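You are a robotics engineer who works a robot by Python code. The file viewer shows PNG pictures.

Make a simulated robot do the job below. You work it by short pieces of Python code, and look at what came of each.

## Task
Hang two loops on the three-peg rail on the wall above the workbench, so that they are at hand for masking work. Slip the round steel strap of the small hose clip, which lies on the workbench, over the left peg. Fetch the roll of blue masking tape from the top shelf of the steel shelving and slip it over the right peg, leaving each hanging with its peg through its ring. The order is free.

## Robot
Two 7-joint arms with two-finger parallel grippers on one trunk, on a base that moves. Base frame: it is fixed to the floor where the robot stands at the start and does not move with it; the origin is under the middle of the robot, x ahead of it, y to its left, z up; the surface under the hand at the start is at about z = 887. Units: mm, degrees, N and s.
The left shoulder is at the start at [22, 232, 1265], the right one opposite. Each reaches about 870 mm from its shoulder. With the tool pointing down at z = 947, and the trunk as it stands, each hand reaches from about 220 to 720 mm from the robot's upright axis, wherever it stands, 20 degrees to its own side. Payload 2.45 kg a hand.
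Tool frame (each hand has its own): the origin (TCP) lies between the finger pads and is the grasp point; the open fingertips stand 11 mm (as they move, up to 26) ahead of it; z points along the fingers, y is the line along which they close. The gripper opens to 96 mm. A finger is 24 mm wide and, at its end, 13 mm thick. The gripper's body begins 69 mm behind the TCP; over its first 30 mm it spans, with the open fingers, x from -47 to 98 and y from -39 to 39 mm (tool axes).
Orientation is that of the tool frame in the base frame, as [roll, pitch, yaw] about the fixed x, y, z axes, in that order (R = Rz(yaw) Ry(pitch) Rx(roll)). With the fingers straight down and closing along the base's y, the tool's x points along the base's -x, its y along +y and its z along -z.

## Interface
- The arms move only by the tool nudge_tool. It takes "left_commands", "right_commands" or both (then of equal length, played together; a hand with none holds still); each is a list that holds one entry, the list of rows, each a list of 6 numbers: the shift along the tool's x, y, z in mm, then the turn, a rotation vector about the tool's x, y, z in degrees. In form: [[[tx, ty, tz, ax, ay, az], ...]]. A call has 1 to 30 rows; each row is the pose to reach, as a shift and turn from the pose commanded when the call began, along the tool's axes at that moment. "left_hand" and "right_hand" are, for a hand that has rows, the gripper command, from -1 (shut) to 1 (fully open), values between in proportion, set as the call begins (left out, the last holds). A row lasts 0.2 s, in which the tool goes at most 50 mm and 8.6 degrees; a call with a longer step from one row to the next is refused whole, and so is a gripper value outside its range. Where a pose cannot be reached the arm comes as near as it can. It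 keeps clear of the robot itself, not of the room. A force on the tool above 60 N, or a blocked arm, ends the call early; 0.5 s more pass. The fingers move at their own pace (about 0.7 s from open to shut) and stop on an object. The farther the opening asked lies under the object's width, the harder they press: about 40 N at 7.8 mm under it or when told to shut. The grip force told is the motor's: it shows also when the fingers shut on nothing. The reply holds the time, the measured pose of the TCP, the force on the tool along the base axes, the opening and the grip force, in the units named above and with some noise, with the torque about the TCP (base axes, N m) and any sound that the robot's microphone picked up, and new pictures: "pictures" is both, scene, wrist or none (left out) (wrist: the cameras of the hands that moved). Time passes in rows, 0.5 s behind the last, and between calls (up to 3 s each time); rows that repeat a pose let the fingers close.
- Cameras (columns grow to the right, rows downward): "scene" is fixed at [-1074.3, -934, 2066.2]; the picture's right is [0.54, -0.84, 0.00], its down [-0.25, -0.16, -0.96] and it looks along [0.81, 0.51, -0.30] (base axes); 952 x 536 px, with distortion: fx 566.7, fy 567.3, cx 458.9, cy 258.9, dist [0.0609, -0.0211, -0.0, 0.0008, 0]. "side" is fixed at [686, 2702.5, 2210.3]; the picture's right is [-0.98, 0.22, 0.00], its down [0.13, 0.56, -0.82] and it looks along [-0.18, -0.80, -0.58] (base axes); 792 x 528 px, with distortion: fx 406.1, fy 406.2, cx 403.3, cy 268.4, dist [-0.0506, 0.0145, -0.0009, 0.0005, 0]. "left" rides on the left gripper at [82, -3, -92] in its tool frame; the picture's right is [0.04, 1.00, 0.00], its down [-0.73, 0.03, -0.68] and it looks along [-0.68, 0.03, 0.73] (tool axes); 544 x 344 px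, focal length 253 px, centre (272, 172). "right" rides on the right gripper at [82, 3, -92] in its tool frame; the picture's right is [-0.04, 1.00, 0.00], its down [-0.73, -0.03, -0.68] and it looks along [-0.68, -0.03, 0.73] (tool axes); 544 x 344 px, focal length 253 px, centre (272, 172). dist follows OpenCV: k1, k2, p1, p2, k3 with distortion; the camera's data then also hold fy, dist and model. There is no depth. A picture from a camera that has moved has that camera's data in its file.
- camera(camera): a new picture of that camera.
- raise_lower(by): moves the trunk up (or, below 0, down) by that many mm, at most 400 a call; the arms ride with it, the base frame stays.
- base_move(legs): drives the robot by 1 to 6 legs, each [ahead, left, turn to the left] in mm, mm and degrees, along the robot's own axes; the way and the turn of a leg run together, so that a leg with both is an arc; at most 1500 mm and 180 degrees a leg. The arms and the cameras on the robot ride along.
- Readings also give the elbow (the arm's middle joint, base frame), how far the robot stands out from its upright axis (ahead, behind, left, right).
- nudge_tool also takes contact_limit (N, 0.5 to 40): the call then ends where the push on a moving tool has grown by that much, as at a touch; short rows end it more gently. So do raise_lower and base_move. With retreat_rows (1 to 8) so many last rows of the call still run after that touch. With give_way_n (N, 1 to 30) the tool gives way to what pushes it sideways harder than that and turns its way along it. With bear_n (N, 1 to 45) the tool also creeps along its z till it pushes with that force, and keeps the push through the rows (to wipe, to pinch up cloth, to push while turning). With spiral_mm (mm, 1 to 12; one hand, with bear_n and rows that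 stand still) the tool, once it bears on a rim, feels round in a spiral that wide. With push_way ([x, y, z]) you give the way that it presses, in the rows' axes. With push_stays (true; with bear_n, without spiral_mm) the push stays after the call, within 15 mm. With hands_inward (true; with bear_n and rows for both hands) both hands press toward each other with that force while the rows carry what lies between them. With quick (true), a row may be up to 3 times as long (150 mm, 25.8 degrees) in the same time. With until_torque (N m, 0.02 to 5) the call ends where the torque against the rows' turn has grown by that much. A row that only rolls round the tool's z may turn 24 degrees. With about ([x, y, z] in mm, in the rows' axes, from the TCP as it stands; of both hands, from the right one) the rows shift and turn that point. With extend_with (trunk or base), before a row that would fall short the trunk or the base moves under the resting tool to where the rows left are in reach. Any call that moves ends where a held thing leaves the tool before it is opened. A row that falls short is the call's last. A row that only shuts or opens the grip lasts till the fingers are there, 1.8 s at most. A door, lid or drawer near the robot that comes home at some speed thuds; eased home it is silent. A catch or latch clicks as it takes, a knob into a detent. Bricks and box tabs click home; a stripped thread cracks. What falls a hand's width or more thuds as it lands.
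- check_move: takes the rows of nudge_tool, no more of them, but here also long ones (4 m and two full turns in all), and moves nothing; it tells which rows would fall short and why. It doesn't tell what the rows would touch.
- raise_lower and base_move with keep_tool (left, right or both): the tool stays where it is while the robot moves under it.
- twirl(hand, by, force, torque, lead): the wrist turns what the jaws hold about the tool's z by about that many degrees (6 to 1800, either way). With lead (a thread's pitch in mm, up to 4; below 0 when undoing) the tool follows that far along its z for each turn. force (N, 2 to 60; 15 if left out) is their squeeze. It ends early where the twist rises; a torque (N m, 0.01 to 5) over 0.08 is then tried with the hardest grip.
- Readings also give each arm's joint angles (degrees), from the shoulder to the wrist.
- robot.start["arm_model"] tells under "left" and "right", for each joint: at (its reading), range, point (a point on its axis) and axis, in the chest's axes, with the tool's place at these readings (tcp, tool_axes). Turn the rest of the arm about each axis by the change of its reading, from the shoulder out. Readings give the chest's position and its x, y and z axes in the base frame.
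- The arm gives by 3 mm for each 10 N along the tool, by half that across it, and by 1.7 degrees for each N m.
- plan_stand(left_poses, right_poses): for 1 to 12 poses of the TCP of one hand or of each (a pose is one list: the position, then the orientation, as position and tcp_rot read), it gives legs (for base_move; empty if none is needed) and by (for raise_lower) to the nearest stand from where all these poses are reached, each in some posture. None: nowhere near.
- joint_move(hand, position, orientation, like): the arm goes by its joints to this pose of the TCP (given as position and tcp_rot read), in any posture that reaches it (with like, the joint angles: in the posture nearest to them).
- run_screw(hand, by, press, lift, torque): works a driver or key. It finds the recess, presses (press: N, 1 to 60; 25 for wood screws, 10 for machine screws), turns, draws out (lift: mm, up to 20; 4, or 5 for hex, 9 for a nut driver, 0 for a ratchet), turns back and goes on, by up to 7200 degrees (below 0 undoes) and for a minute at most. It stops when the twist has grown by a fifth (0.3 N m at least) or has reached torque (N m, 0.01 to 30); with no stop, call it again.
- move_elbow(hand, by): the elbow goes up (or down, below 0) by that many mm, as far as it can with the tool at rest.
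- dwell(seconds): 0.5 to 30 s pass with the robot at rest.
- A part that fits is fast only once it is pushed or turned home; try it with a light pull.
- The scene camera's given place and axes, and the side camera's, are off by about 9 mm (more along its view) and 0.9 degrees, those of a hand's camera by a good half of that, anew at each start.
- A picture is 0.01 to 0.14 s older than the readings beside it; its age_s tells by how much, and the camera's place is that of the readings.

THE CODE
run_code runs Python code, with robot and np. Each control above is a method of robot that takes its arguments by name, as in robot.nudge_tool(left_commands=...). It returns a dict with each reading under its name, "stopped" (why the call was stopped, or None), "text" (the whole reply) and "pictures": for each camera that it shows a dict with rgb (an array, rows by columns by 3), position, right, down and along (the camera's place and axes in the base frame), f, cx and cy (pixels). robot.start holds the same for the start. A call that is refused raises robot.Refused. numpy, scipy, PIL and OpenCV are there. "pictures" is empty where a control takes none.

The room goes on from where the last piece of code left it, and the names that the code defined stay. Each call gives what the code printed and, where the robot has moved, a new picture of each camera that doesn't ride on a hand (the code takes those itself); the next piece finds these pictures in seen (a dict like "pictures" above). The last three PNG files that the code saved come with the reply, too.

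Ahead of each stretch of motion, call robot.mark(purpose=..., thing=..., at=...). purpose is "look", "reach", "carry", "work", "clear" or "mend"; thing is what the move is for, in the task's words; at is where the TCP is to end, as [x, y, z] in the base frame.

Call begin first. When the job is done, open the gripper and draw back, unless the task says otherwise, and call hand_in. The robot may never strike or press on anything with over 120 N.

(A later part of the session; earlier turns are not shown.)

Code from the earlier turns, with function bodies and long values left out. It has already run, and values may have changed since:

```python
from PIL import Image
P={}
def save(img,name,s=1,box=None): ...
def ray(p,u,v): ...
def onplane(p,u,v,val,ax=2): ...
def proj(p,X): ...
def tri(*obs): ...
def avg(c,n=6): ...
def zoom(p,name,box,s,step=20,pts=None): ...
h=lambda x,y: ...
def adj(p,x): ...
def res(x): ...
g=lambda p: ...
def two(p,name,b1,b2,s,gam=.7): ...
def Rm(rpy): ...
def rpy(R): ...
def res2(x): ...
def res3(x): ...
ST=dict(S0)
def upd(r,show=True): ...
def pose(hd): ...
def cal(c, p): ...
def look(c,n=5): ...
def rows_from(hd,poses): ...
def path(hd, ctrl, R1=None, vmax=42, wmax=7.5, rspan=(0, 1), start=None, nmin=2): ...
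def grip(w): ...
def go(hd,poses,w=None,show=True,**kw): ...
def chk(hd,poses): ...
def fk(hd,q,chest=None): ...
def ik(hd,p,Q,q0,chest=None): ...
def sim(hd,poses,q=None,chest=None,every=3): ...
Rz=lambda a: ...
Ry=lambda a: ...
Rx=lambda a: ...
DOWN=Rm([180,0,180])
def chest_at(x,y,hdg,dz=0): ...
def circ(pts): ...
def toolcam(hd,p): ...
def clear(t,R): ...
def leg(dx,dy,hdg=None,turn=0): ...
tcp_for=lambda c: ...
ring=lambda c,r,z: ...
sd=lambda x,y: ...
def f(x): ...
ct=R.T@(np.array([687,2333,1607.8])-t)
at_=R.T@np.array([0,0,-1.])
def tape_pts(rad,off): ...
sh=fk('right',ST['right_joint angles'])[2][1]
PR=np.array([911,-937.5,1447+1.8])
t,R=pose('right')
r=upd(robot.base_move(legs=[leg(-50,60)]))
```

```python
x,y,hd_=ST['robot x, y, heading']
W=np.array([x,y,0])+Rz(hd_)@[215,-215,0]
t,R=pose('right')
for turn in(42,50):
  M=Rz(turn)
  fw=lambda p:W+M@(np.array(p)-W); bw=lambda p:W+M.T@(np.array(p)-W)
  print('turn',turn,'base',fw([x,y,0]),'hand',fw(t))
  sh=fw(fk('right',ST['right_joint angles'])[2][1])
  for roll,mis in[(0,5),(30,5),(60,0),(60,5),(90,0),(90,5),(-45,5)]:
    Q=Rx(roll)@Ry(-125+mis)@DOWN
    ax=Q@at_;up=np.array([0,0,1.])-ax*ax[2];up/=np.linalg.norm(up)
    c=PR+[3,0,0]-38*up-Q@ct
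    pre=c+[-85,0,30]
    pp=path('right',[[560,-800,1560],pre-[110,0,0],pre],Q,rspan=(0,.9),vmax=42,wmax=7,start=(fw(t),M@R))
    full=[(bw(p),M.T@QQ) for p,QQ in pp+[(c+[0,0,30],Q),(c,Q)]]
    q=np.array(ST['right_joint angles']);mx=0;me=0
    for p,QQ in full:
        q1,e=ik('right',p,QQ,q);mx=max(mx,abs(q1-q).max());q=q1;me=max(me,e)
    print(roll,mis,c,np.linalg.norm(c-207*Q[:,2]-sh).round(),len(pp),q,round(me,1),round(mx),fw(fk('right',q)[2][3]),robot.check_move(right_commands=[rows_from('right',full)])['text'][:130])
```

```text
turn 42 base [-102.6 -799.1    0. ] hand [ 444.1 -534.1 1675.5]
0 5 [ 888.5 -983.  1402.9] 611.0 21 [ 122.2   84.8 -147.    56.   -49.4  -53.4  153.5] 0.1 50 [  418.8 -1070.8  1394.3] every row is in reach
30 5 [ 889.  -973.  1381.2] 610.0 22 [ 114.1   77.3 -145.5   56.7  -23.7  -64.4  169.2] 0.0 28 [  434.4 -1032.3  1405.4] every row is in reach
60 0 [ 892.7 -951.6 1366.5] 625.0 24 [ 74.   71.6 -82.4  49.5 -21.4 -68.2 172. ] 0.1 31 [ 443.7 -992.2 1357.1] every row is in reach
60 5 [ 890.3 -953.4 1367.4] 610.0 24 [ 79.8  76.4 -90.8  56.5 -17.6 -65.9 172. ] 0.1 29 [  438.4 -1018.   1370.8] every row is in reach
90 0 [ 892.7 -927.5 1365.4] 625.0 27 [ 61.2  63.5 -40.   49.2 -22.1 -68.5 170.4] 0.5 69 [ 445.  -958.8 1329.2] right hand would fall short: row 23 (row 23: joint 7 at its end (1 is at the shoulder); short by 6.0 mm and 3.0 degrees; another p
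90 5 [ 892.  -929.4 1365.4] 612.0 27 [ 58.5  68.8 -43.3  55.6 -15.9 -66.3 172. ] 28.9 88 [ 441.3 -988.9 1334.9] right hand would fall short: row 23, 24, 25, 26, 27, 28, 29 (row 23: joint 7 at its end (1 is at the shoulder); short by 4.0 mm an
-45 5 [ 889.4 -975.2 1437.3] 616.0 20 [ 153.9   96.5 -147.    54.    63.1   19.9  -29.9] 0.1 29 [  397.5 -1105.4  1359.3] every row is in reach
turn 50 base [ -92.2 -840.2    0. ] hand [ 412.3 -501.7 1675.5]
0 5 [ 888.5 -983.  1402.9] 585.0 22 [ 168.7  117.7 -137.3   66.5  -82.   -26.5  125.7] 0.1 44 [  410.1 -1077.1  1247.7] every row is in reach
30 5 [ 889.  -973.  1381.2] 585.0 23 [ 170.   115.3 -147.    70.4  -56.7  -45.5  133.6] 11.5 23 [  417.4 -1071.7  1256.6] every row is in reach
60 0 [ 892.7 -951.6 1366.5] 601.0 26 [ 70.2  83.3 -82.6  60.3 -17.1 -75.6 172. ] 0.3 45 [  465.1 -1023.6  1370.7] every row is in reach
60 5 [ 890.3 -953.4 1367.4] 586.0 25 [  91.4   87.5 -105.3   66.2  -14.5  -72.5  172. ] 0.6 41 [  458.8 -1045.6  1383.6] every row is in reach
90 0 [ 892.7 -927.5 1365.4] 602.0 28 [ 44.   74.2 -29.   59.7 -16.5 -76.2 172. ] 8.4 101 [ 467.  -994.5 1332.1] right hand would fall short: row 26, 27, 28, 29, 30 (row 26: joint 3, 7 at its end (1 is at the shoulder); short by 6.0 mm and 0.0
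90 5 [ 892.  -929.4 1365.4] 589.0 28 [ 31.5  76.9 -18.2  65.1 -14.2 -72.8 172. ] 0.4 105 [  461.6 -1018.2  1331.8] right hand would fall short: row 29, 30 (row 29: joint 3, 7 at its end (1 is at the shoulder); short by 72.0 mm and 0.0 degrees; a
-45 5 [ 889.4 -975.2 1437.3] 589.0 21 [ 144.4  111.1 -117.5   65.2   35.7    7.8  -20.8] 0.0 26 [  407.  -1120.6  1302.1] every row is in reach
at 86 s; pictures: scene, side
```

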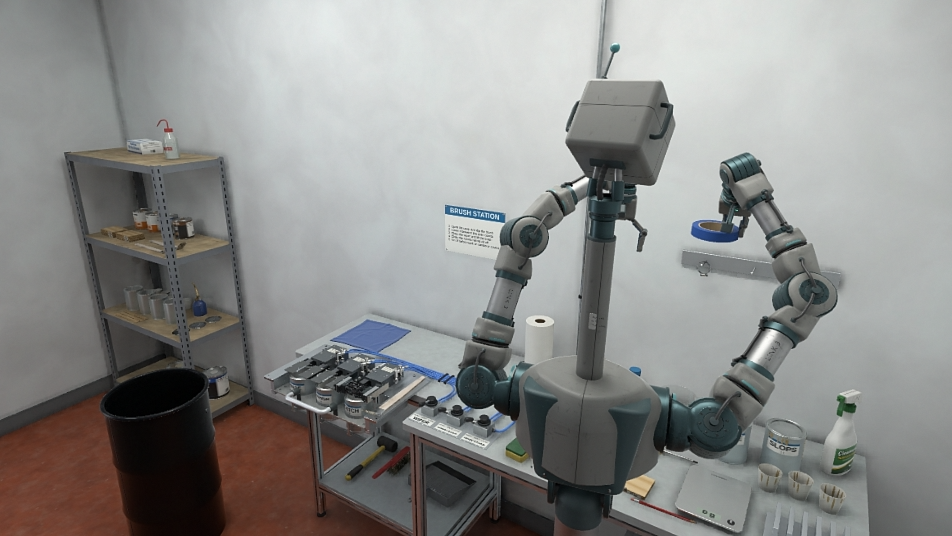

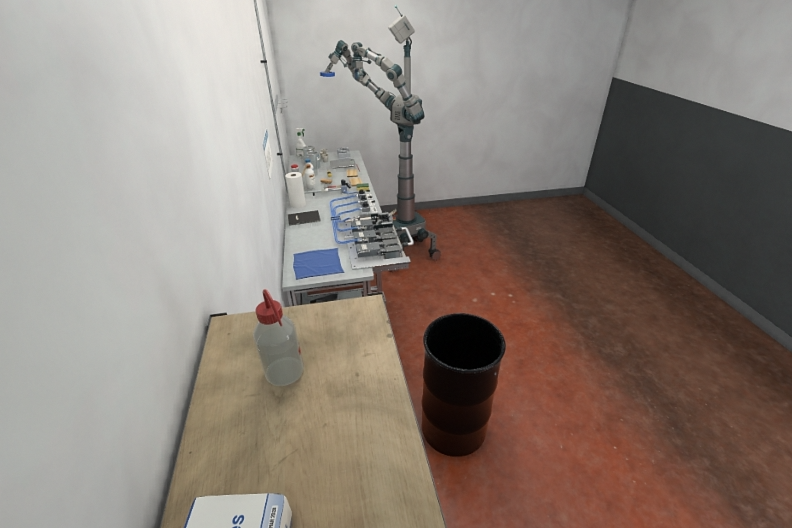

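```python
robot.mark(purpose='carry',thing='roll of blue masking tape',at=[890,-983,1403])
turn=43
nb=W+Rz(turn)@(np.array([x,y,0])-W)
lg=leg(nb[0]-x,nb[1]-y,turn=turn);print(lg,nb)
r=upd(robot.base_move(legs=[lg]))
```

```text
[-161.4, -161.4, 43.0] [-101.7 -804.3    0. ]
t: 89.2
left_position: [123.3, -498.7, 1644.6]
left_tcp_rot: [-179.8, 0.5, -124.0]
left_contact_force: [0.4, -0.4, -0.2]
left_wrist_torque: [0.01, 0.03, 0.02]
left_gripper_width: 96.0
left_grasp_force: 0.1
left_joint angles: [155.4, -3.2, -122.2, 48.2, 158.9, -113.3, 47.0]
left_elbow: [-156.6, -556.1, 1696.2]
right_position: [434.8, -530.4, 1677.5]
right_tcp_rot: [179.9, 37.8, -136.4]
right_contact_force: [0.0, -0.2, -1.4]
right_wrist_torque: [-0.03, 0.0, 0.01]
right_gripper_width: 20.0
right_grasp_force: 40.5
right_joint angles: [134.7, 33.1, -80.5, 64.7, 83.2, -108.7, 39.8]
right_elbow: [354.9, -836.3, 1613.1]
trunk travel left (down, up): [-561.0, 5.0]
robot x, y, heading: [-100.8, -805.7, 55.7]
stands out: [562.0, 298.0, 293.0, 471.0]
chest position: [-96.7, -806.7, 1394.3]
chest axes: [[0.5623, 0.8269, -0.0025], [-0.8269, 0.5623, 0.002], [0.0031, 0.0009, 1.0]]
stops so far: 1
at 89 s; pictures: scene, side
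```

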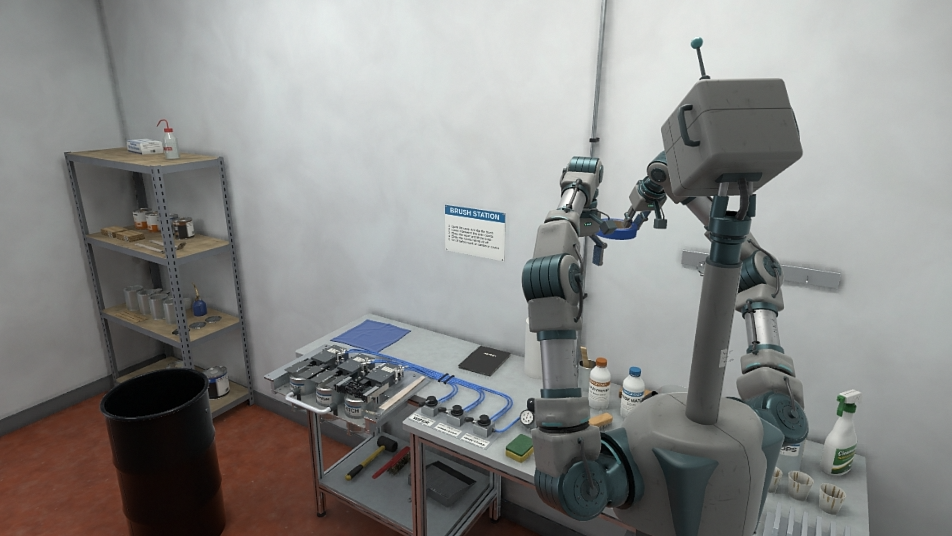

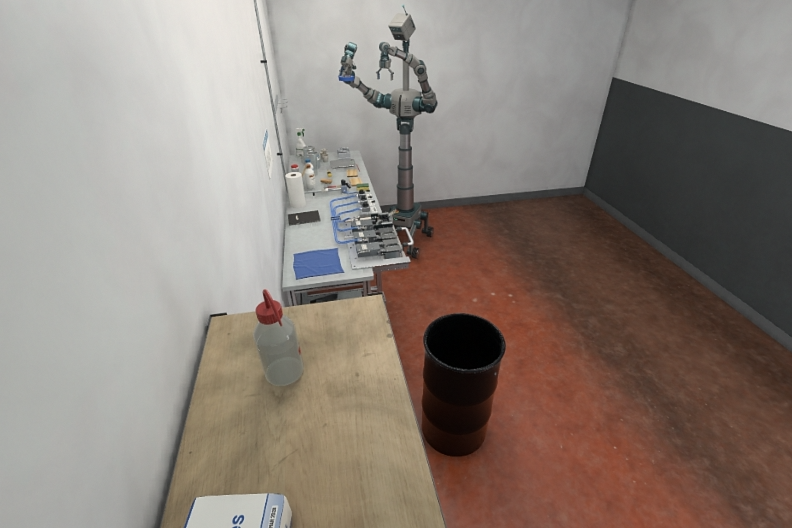

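```python
t,R=pose('right')
sh=fk('right',ST['right_joint angles'])[2][1];print(sh)
def plan(roll,mis,dz=0,ctrl=[600,-800,1600]):
    Q=Rx(roll)@Ry(-125+mis)@DOWN
    ax=Q@at_;up=np.array([0,0,1.])-ax*ax[2];up/=np.linalg.norm(up)
    c=PR+[4,0,0]-38*up-Q@ct+[0,0,dz]
    pre=c+[-90,0,36]
    pp=path('right',[np.array(ctrl)+[0,0,dz/2],pre-[110,0,0],pre],Q,rspan=(0,.95),vmax=40,wmax=6.5)
    return pp,c,Q
for dz in(0,130):
  for roll,mis in[(0,2),(0,5),(15,3),(30,3),(45,3)]:
    pp,c,Q=plan(roll,mis,dz)
    full=pp+[(c+[0,0,30],Q),(c,Q),(c+[-120,0,-10],Q)]
    q=np.array(ST['right_joint angles']);mx=0;me=0;m6=999;qs=[]
    for p,QQ in full:
        q1,e=ik('right',p,QQ,q);mx=max(mx,abs(q1-q).max()) if len(qs)<len(pp) else mx;q=q1;me=max(me,e);m6=min(m6,abs(q[5]));qs.append(q)
    print(dz,roll,mis,c,np.linalg.norm(c-207*Q[:,2]-sh).round(),len(pp),qs[-2],round(me,1),round(mx),round(m6),robot.check_move(right_commands=[rows_from('right',full)])['text'][:130])
```

```text
[ 101.5 -921.4 1395.7]
0 0 2 [ 892.  -983.  1401.6] 629.0 23 [ 170.   112.8 -147.    66.   -81.4  -24.2  134.2] 46.4 26 21 right hand would fall short: row 24 (row 24: joint 1, 3 at its end (1 is at the shoulder); short by 58.0 mm and 0.0 degrees; anoth
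0 0 5 [ 889.5 -983.  1402.9] 619.0 22 [ 117.3   82.5 -147.    52.1  -46.9  -54.2  157.4] 0.1 21 22 every row is in reach
0 15 3 [ 891.2 -979.1 1390.6] 625.0 23 [ 170.   114.4 -147.    70.4  -64.2  -29.1  129.7] 56.9 14 29 every row is in reach
0 30 3 [ 891.5 -972.5 1380.5] 624.0 24 [ 102.1   75.  -135.9   49.7  -23.4  -64.2  172. ] 0.1 12 52 every row is in reach
0 45 3 [ 891.8 -963.4 1372.4] 624.0 24 [  85.9   75.  -107.1   49.8  -22.   -64.4  172. ] 0.1 11 60 every row is in reach
130 0 2 [ 892.  -983.  1531.6] 620.0 22 [ 139.1   84.2 -143.5   51.6  -55.3  -39.1  145.4] 0.1 15 27 every row is in reach
130 0 5 [ 889.5 -983.  1532.9] 613.0 22 [ 139.3   87.  -136.8   55.2  -52.7  -34.4  136.4] 0.1 14 30 every row is in reach
130 15 3 [ 891.2 -979.1 1520.6] 615.0 22 [ 126.2   83.1 -130.5   54.1  -41.3  -45.7  145.4] 0.0 14 42 every row is in reach
130 30 3 [ 891.5 -972.5 1510.5] 615.0 23 [ 117.7   80.3 -122.5   54.3  -30.   -52.6  149.8] 0.0 12 50 every row is in reach
130 45 3 [ 891.8 -963.4 1502.4] 616.0 24 [ 112.4   77.2 -115.9   53.5  -20.2  -57.8  154.8] 0.0 10 56 every row is in reach
at 89 s; pictures: scene, side
```

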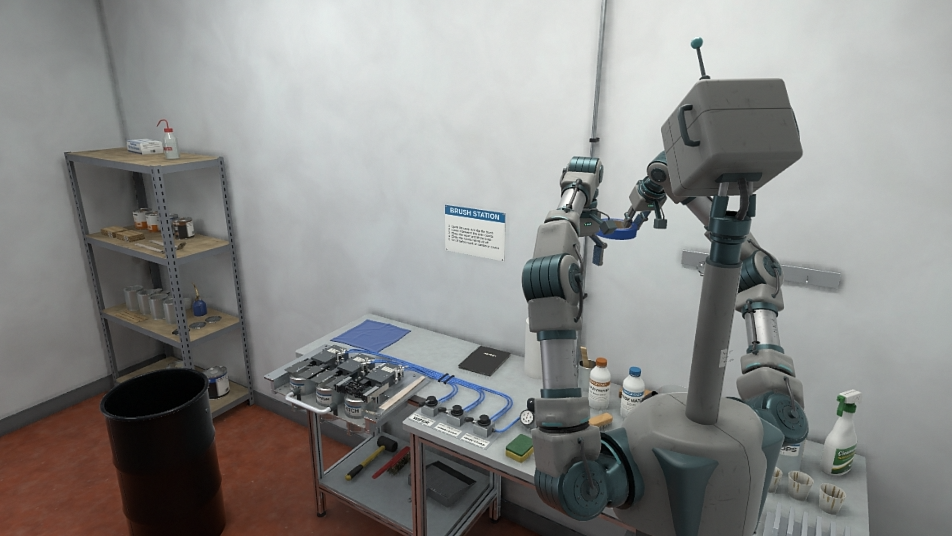

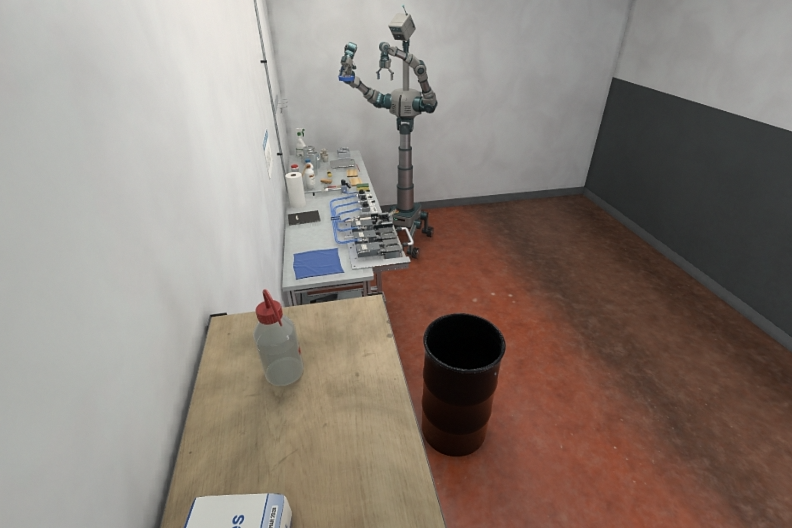

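```python
robot.mark(purpose='carry',thing='roll of blue masking tape',at=[892,-972,1381])
r=upd(robot.raise_lower(by=-130),False);print(r['stopped'],r['right_position'],r['chest position'])
pp,c,QH=plan(30,3,0,[600,-800,1535])
txt=robot.check_move(right_commands=[rows_from('right',pp+[(c+[0,0,30],QH),(c,QH),(c+[-120,0,-10],QH)])])['text'];print(txt)
if 'every row' in txt:
    go('right',pp)
    R17=look('right');Sc=look('scene');Sd=look('side')
    pegR=[[955,-938.5,1447],[881,-938.5,1447],[868,-938.5,1457]]
    zoom(R17,'a.png',(0,0,544,344),2,pts=[proj(R17,p) for p in tape_pts(55.3,-12)+tape_pts(40.8,-12)+pegR])
    zoom(Sc,'b.png',(750,240,870,330),9,10,pts=[proj(Sc,p) for p in tape_pts(55.3,-12)])
```

```text
None [435.7, -530.1, 1549.5] [-94.1, -803.4, 1263.8]
every row is in reach
t: 96.5
left_position: [123.0, -499.8, 1515.3]
left_tcp_rot: [-179.8, 0.5, -124.0]
left_contact_force: [0.1, 0.6, -0.4]
left_wrist_torque: [0.0, 0.01, 0.02]
left_gripper_width: 96.0
left_grasp_force: 0.1
left_joint angles: [152.7, -0.7, -112.9, 49.1, 151.5, -114.9, 51.4]
left_elbow: [-160.0, -536.5, 1564.5]
right_position: [801.4, -970.9, 1414.7]
right_tcp_rot: [47.8, 47.3, 38.8]
right_contact_force: [-0.8, -0.7, -1.0]
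right_wrist_torque: [-0.06, 0.01, 0.0]
right_gripper_width: 20.0
right_grasp_force: 40.0
right_joint angles: [131.6, 97.2, -115.1, 87.3, -28.7, -59.9, 121.8]
right_elbow: [387.5, -1116.1, 1245.3]
right joints allow a turn about the tool's z of: [50.0, -300.0]
trunk travel left (down, up): [-431.0, 135.0]
robot x, y, heading: [-101.0, -805.6, 55.7]
stands out: [433.0, 298.0, 291.0, 874.0]
chest position: [-94.2, -806.4, 1263.0]
chest axes: [[0.5622, 0.8269, -0.0128], [-0.827, 0.5622, 0.0042], [0.0107, 0.0082, 0.9999]]
stops so far: 1
at 96 s; pictures: scene, side, a.png, b.png
```

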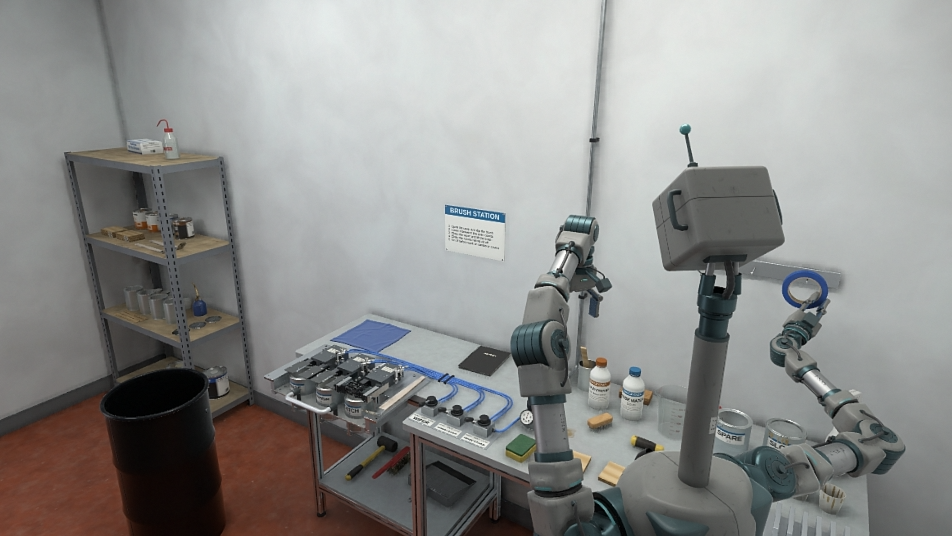

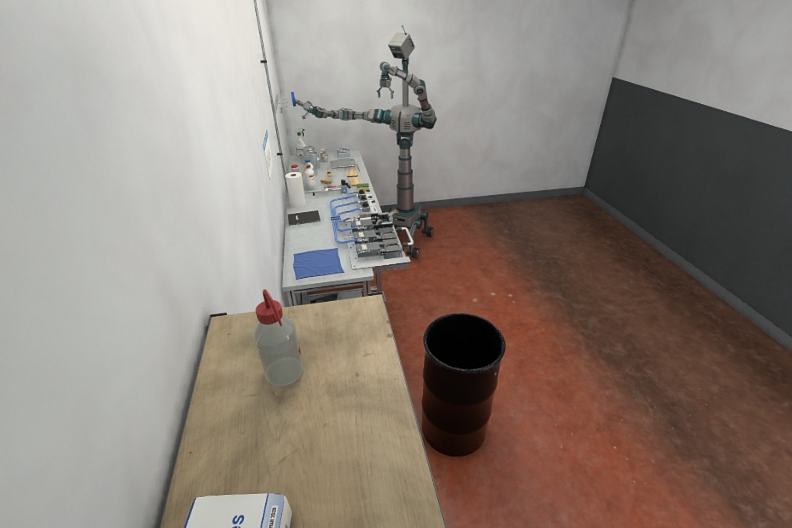

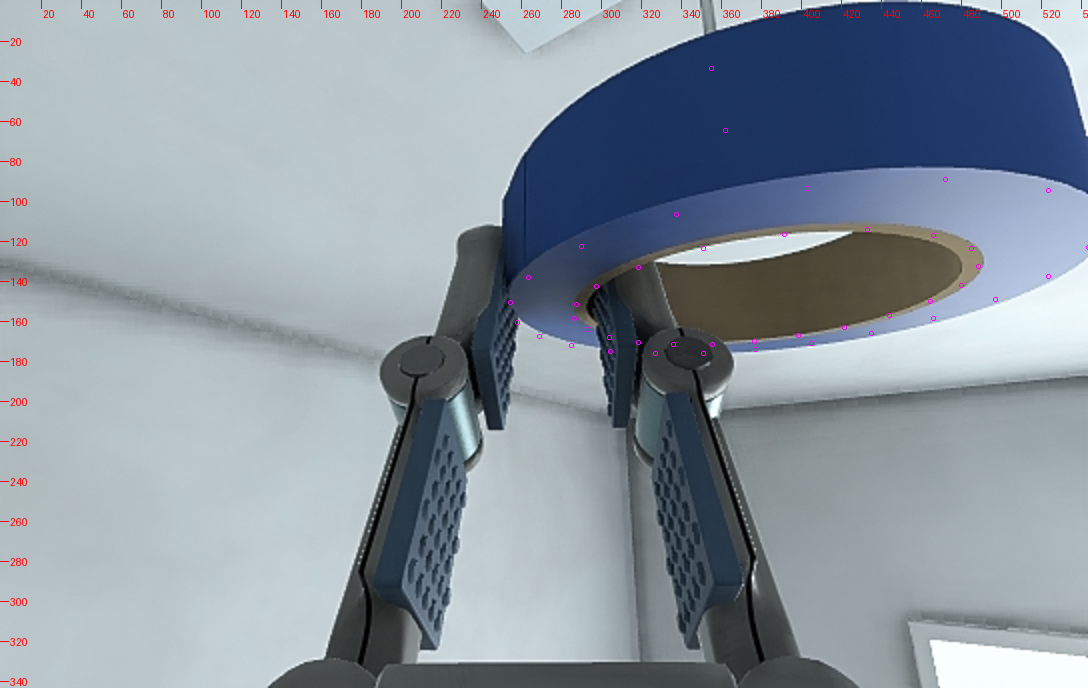

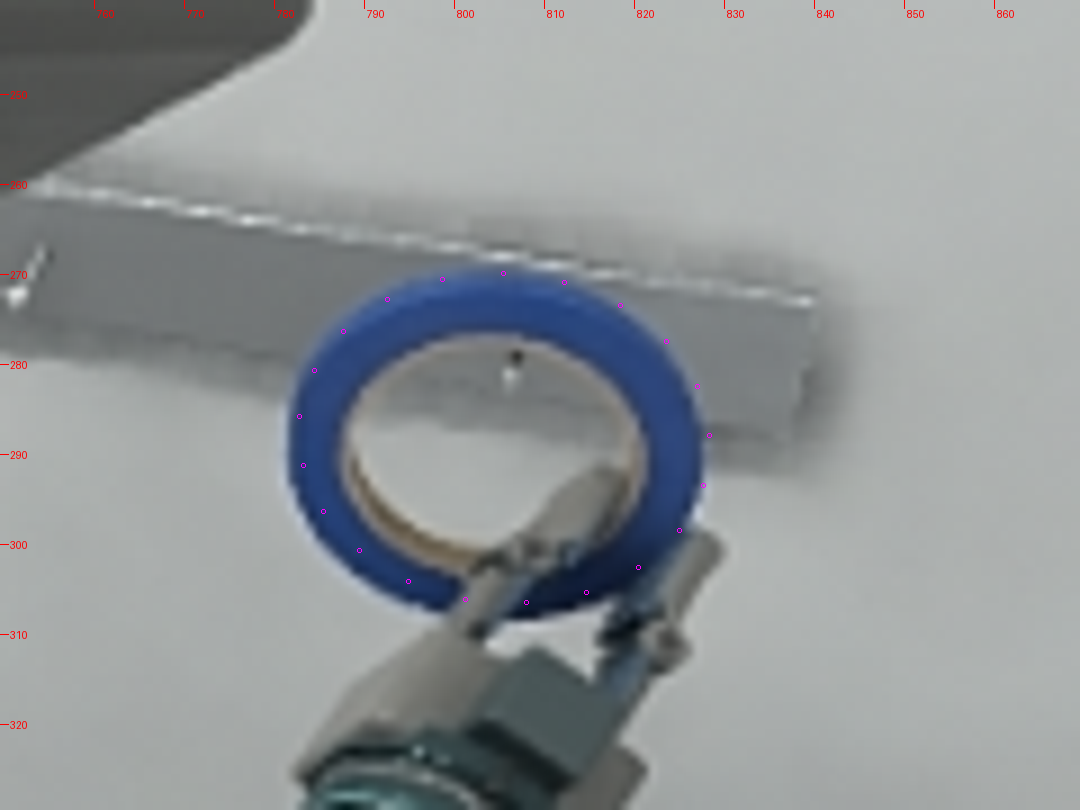

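```python
tf=lambda c:np.array(c,float)-QH@ct
pp=path('right',[tf([845,-939,1432]),tf([885,-939,1436]),tf([912,-939,1436]),tf([917,-939,1421])],QH,vmax=14)
for p,Q in pp:print(p+Q@ct)
go('right',pp)
R18=look('right');Sc=look('scene');Sd=look('side')
t,R=pose('right');print('centre',t+R@ct)
zoom(R18,'a.png',(0,0,544,344),2,pts=[proj(R18,p) for p in pegR])
zoom(Sc,'b.png',(750,240,870,330),9,10)
zoom(Sd,'c.png',(262,80,322,125),16,5)
```

```text
[ 826.8 -936.5 1443.3]
[ 837.5 -937.5 1439.5]
[ 851.1 -938.2 1437. ]
[ 864.8 -938.6 1435.7]
[ 878.6 -938.9 1434.7]
[ 892.4 -939.  1433.5]
[ 905.9 -939.  1430.6]
[ 915.3 -939.  1424.4]
[ 917. -939. 1421.]
t: 98.6
left_position: [123.1, -499.8, 1515.4]
left_tcp_rot: [-179.8, 0.5, -124.0]
left_contact_force: [-0.2, 0.3, -0.4]
left_wrist_torque: [0.0, -0.02, 0.0]
left_gripper_width: 96.0
left_grasp_force: 0.0
left_joint angles: [152.8, -0.5, -112.9, 49.3, 151.5, -114.9, 51.4]
left_elbow: [-160.8, -536.7, 1559.5]
right_position: [896.3, -974.4, 1391.9]
right_tcp_rot: [47.3, 47.2, 38.8]
right_contact_force: [0.2, -0.3, -0.9]
right_wrist_torque: [-0.05, -0.01, 0.02]
right_gripper_width: 20.0
right_grasp_force: 39.5
right_joint angles: [120.8, 81.5, -120.6, 55.8, -31.0, -51.0, 146.6]
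right_elbow: [421.9, -1047.1, 1289.5]
right joints allow a turn about the tool's z of: [20.0, -320.0]
trunk travel left (down, up): [-431.0, 135.0]
robot x, y, heading: [-101.0, -805.6, 55.7]
stands out: [475.0, 297.0, 291.0, 955.0]
chest position: [-94.4, -805.6, 1262.2]
chest axes: [[0.5622, 0.8269, -0.0132], [-0.8269, 0.5623, 0.0045], [0.0112, 0.0084, 0.9999]]
stops so far: 1
centre [ 918.  -939.3 1422.3]
at 99 s; pictures: scene, side, a.png, b.png, c.png
```

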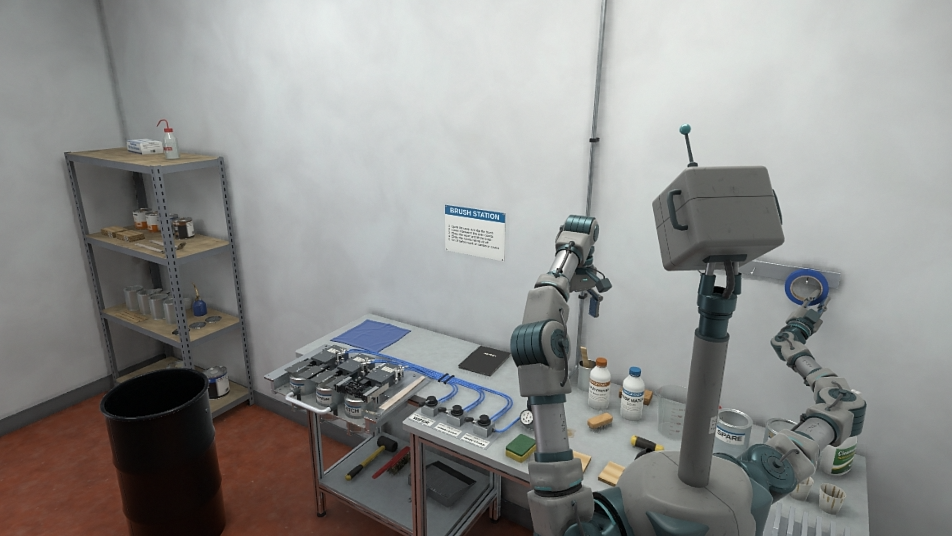

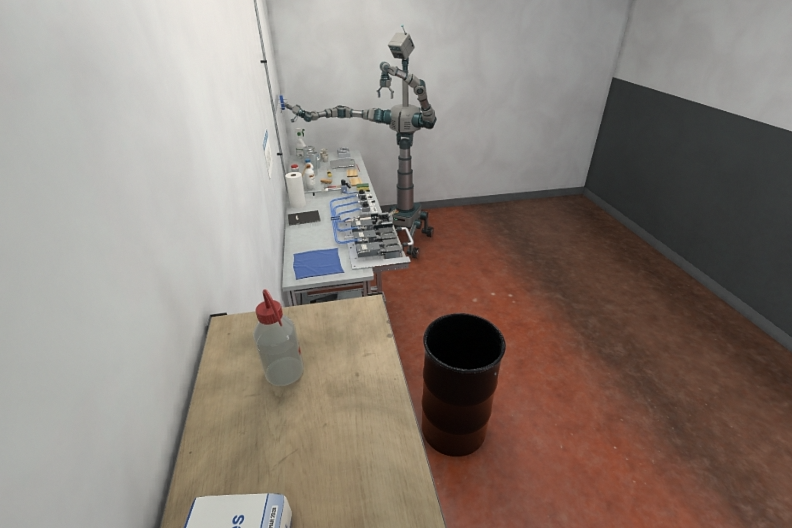

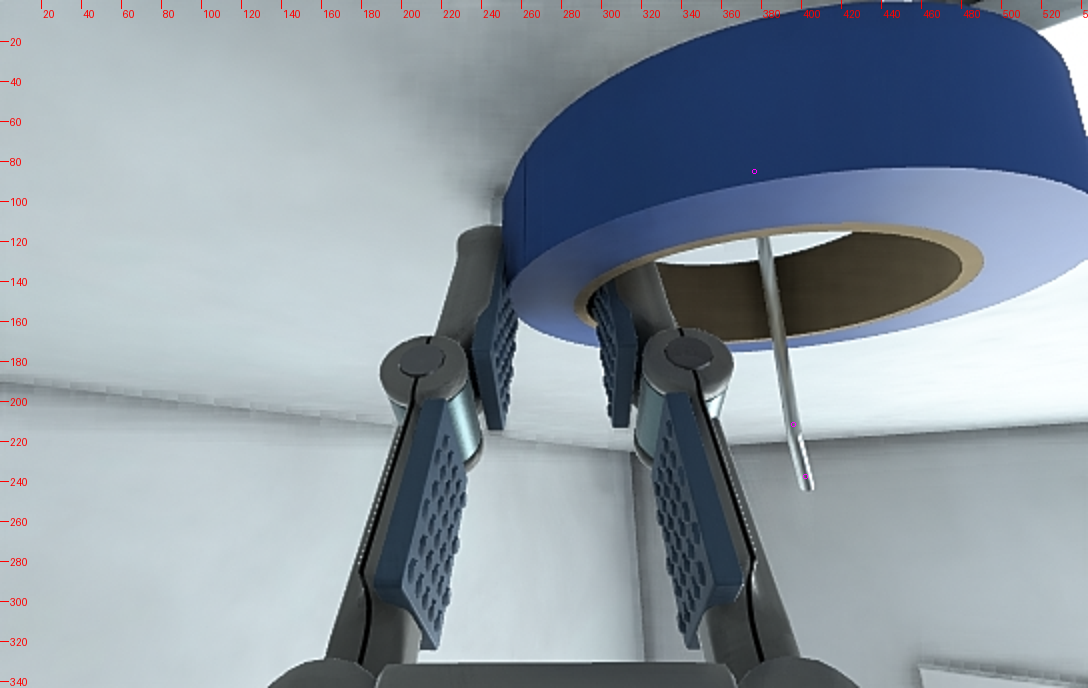

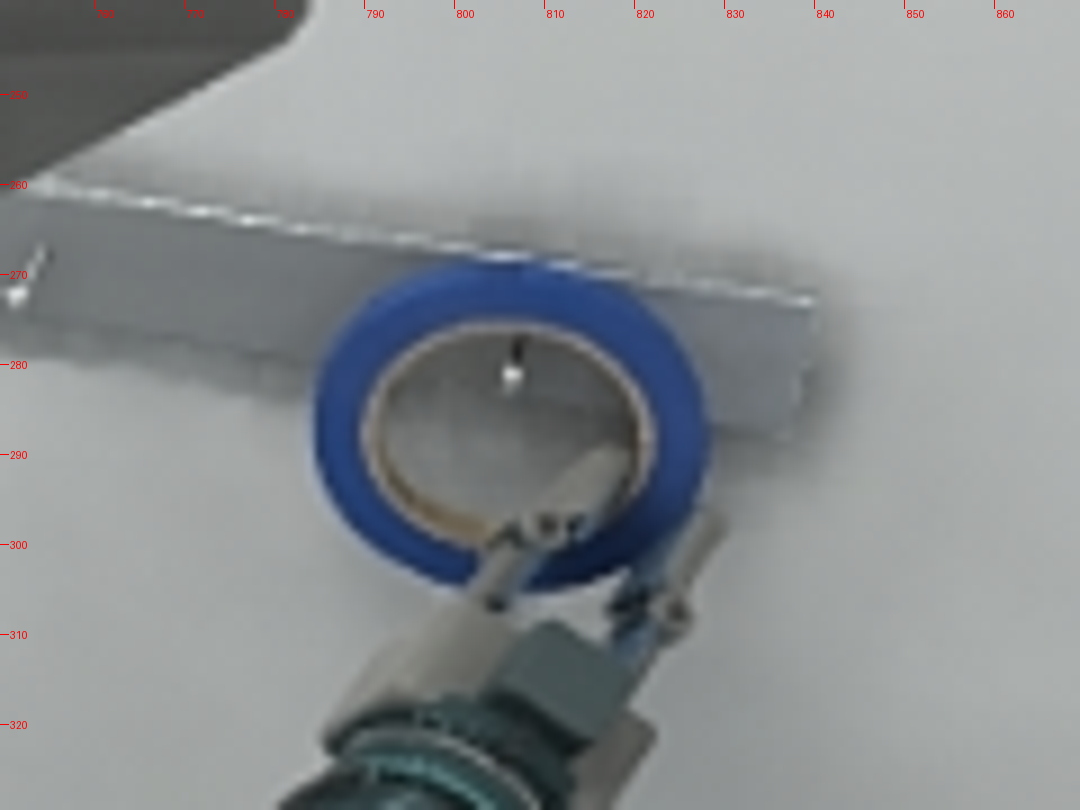

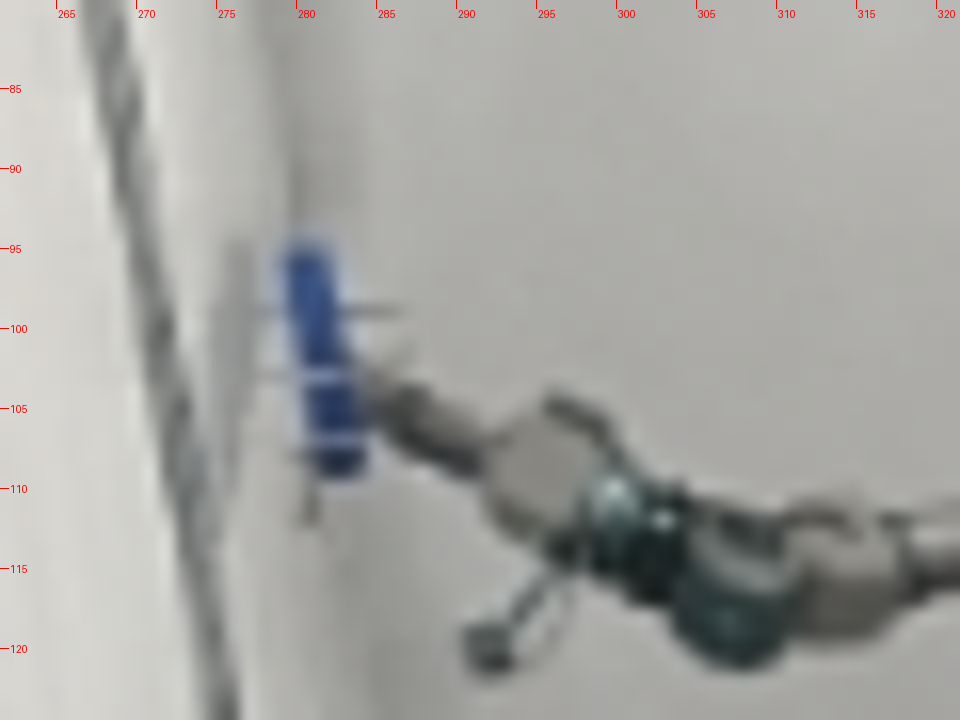

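```python
t,R=pose('right')
pp=path('right',[t+[1,0,-11]],vmax=2.5)
r=go('right',pp,contact_limit=2,show=False)
print(r['stopped'],r['right_position'],r['right_contact_force'])
robot.mark(purpose='clear',thing='roll of blue masking tape',at=[745,-955,1360])
r=upd(robot.nudge_tool(right_commands=[[[0,0,0,0,0,0]]*2],right_hand=grip(46)))
R19=look('right',2);Sc=look('scene',2);Sd=look('side',2)
zoom(R19,'a.png',(0,0,544,344),2)
zoom(Sc,'b.png',(750,240,870,330),9,10)
t,R=pose('right')
pp=path('right',[t+[-70,4,-3],[745,-955,1360]],vmax=28)
chk('right',pp)
```

```text
stopped in row 6 (right hand): the force on the tool changed by as much as was asked; the commanded pose now lies on the row's line, as far along as the tool got [895.4, -975.9, 1381.5] [0.6, 0.0, -0.6]
t: 101.2
left_position: [123.6, -499.1, 1513.5]
left_tcp_rot: [-179.8, 0.5, -124.0]
left_contact_force: [0.6, 0.2, 0.6]
left_mean force: [-0.14, 0.11, -0.08]
left_wrist_torque: [0.0, -0.02, 0.02]
left_gripper_width: 96.0
left_grasp_force: 0.2
left_joint angles: [152.7, -0.6, -112.9, 49.3, 151.5, -114.9, 51.4]
left_elbow: [-157.6, -535.1, 1558.7]
right_position: [896.0, -973.9, 1381.8]
right_tcp_rot: [47.4, 47.3, 38.9]
right_contact_force: [0.8, 0.3, -0.5]
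right_mean force: [0.06, -0.08, -0.07]
right_wrist_torque: [0.04, 0.03, 0.0]
right_gripper_width: 46.1
right_grasp_force: 0.0
right_joint angles: [119.4, 81.7, -120.6, 56.0, -31.2, -51.8, 147.7]
right_elbow: [422.2, -1046.9, 1290.5]
right joints allow a turn about the tool's z of: [20.0, -320.0]
trunk travel left (down, up): [-431.0, 136.0]
robot x, y, heading: [-101.0, -805.6, 55.7]
stands out: [475.0, 298.0, 291.0, 960.0]
chest position: [-94.6, -805.5, 1262.2]
chest axes: [[0.5622, 0.8269, -0.0132], [-0.8269, 0.5623, 0.0044], [0.011, 0.0085, 0.9999]]
stops so far: 1
7 every row is in reach
at 101 s; pictures: scene, side, a.png, b.png
```

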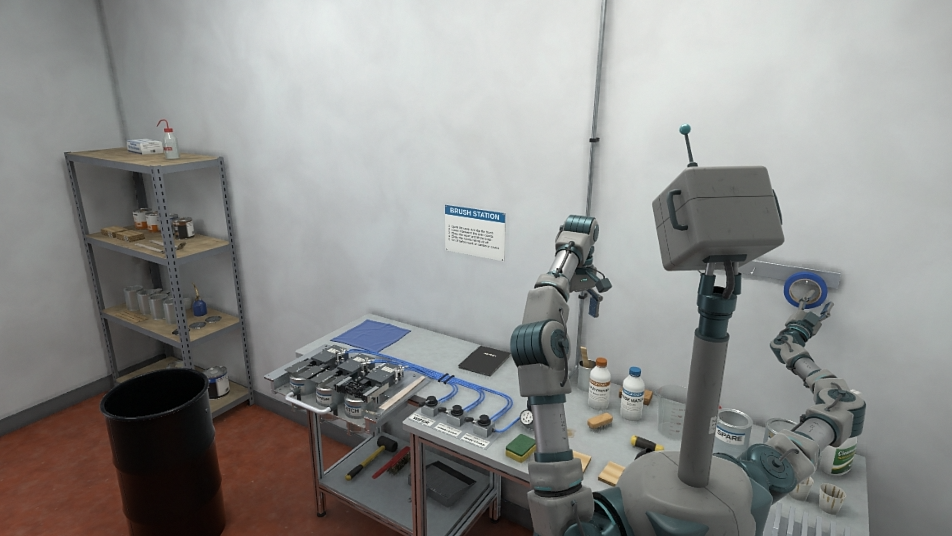

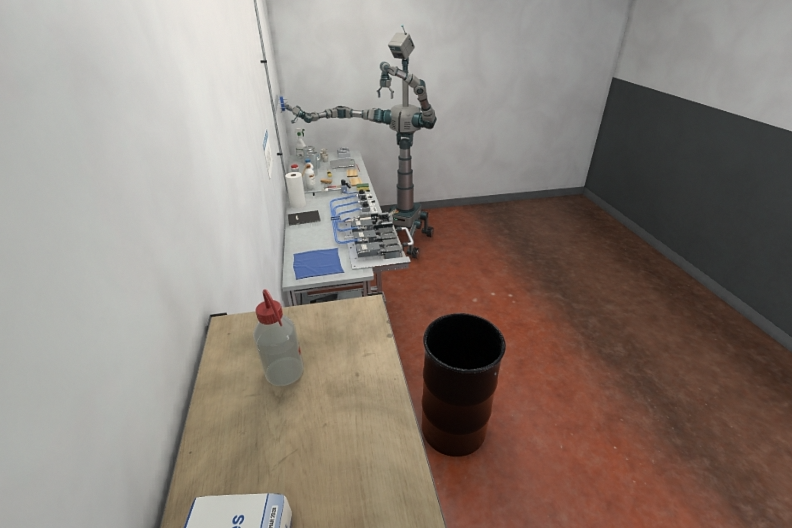

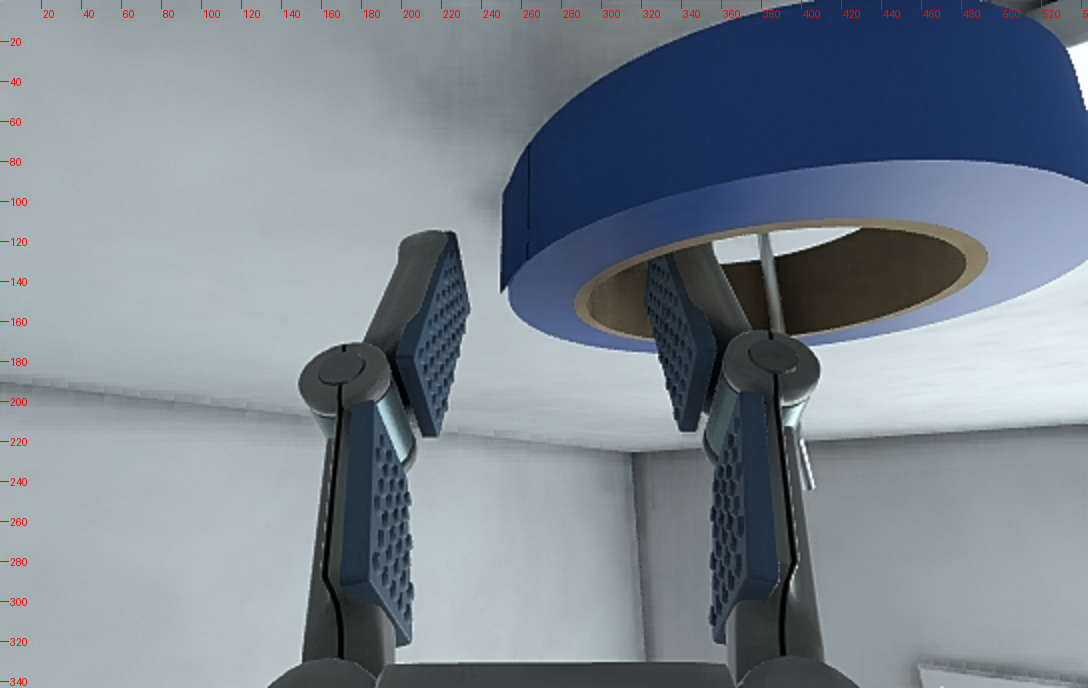

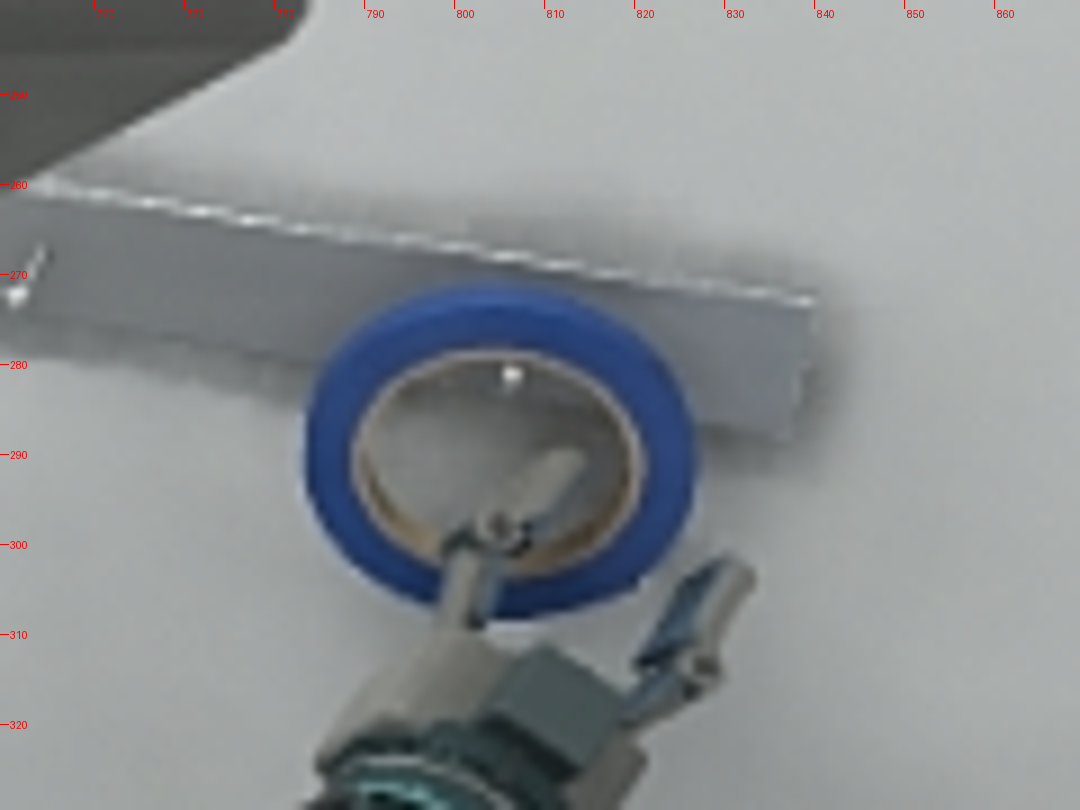

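```python
go('right',pp)
R20=look('right',3);Sc=look('scene');Sd=look('side');L5=look('left',2)
zoom(R20,'a.png',(0,0,544,344),2)
zoom(Sd,'b.png',(262,80,322,125),16,5)
a=Image.fromarray(P['scene']['rgb']).crop((250,230,900,536)).resize((1300,612));b=Image.fromarray(Sc['rgb']).crop((250,230,900,536)).resize((1300,612))
im=Image.new('RGB',(1300,1224));im.paste(a,(0,0));im.paste(b,(0,612));im.save('c.png')
print(proj(L5,[917,-648,1428]),proj(R20,[917,-648,1428]),proj(Sd,[917,-648,1428]))
```

```text
t: 103.1
left_position: [123.4, -499.0, 1513.4]
left_tcp_rot: [-179.8, 0.5, -124.0]
left_contact_force: [0.4, 0.2, -0.6]
left_wrist_torque: [-0.02, 0.02, 0.01]
left_gripper_width: 96.0
left_grasp_force: 0.0
left_joint angles: [152.6, -0.8, -112.9, 48.8, 151.5, -115.1, 51.3]
left_elbow: [-158.6, -535.2, 1559.9]
right_position: [744.2, -954.8, 1359.1]
right_tcp_rot: [47.4, 47.4, 39.0]
right_contact_force: [0.5, 0.7, 0.2]
right_wrist_torque: [-0.03, 0.01, 0.01]
right_gripper_width: 46.1
right_grasp_force: 0.1
right_joint angles: [123.7, 103.8, -114.8, 102.6, -31.9, -70.7, 124.1]
right_elbow: [362.1, -1143.4, 1221.6]
right joints allow a turn about the tool's z of: [50.0, -310.0]
trunk travel left (down, up): [-431.0, 136.0]
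robot x, y, heading: [-101.0, -805.6, 55.7]
stands out: [433.0, 298.0, 291.0, 824.0]
chest position: [-93.9, -805.8, 1262.0]
chest axes: [[0.5622, 0.8269, -0.0128], [-0.8269, 0.5623, 0.0038], [0.0103, 0.0084, 0.9999]]
stops so far: 1
[-213.6  263.8] [1731.6 -823.2] [280.2 109.2]
at 103 s; pictures: scene, side, a.png, b.png, c.png
```

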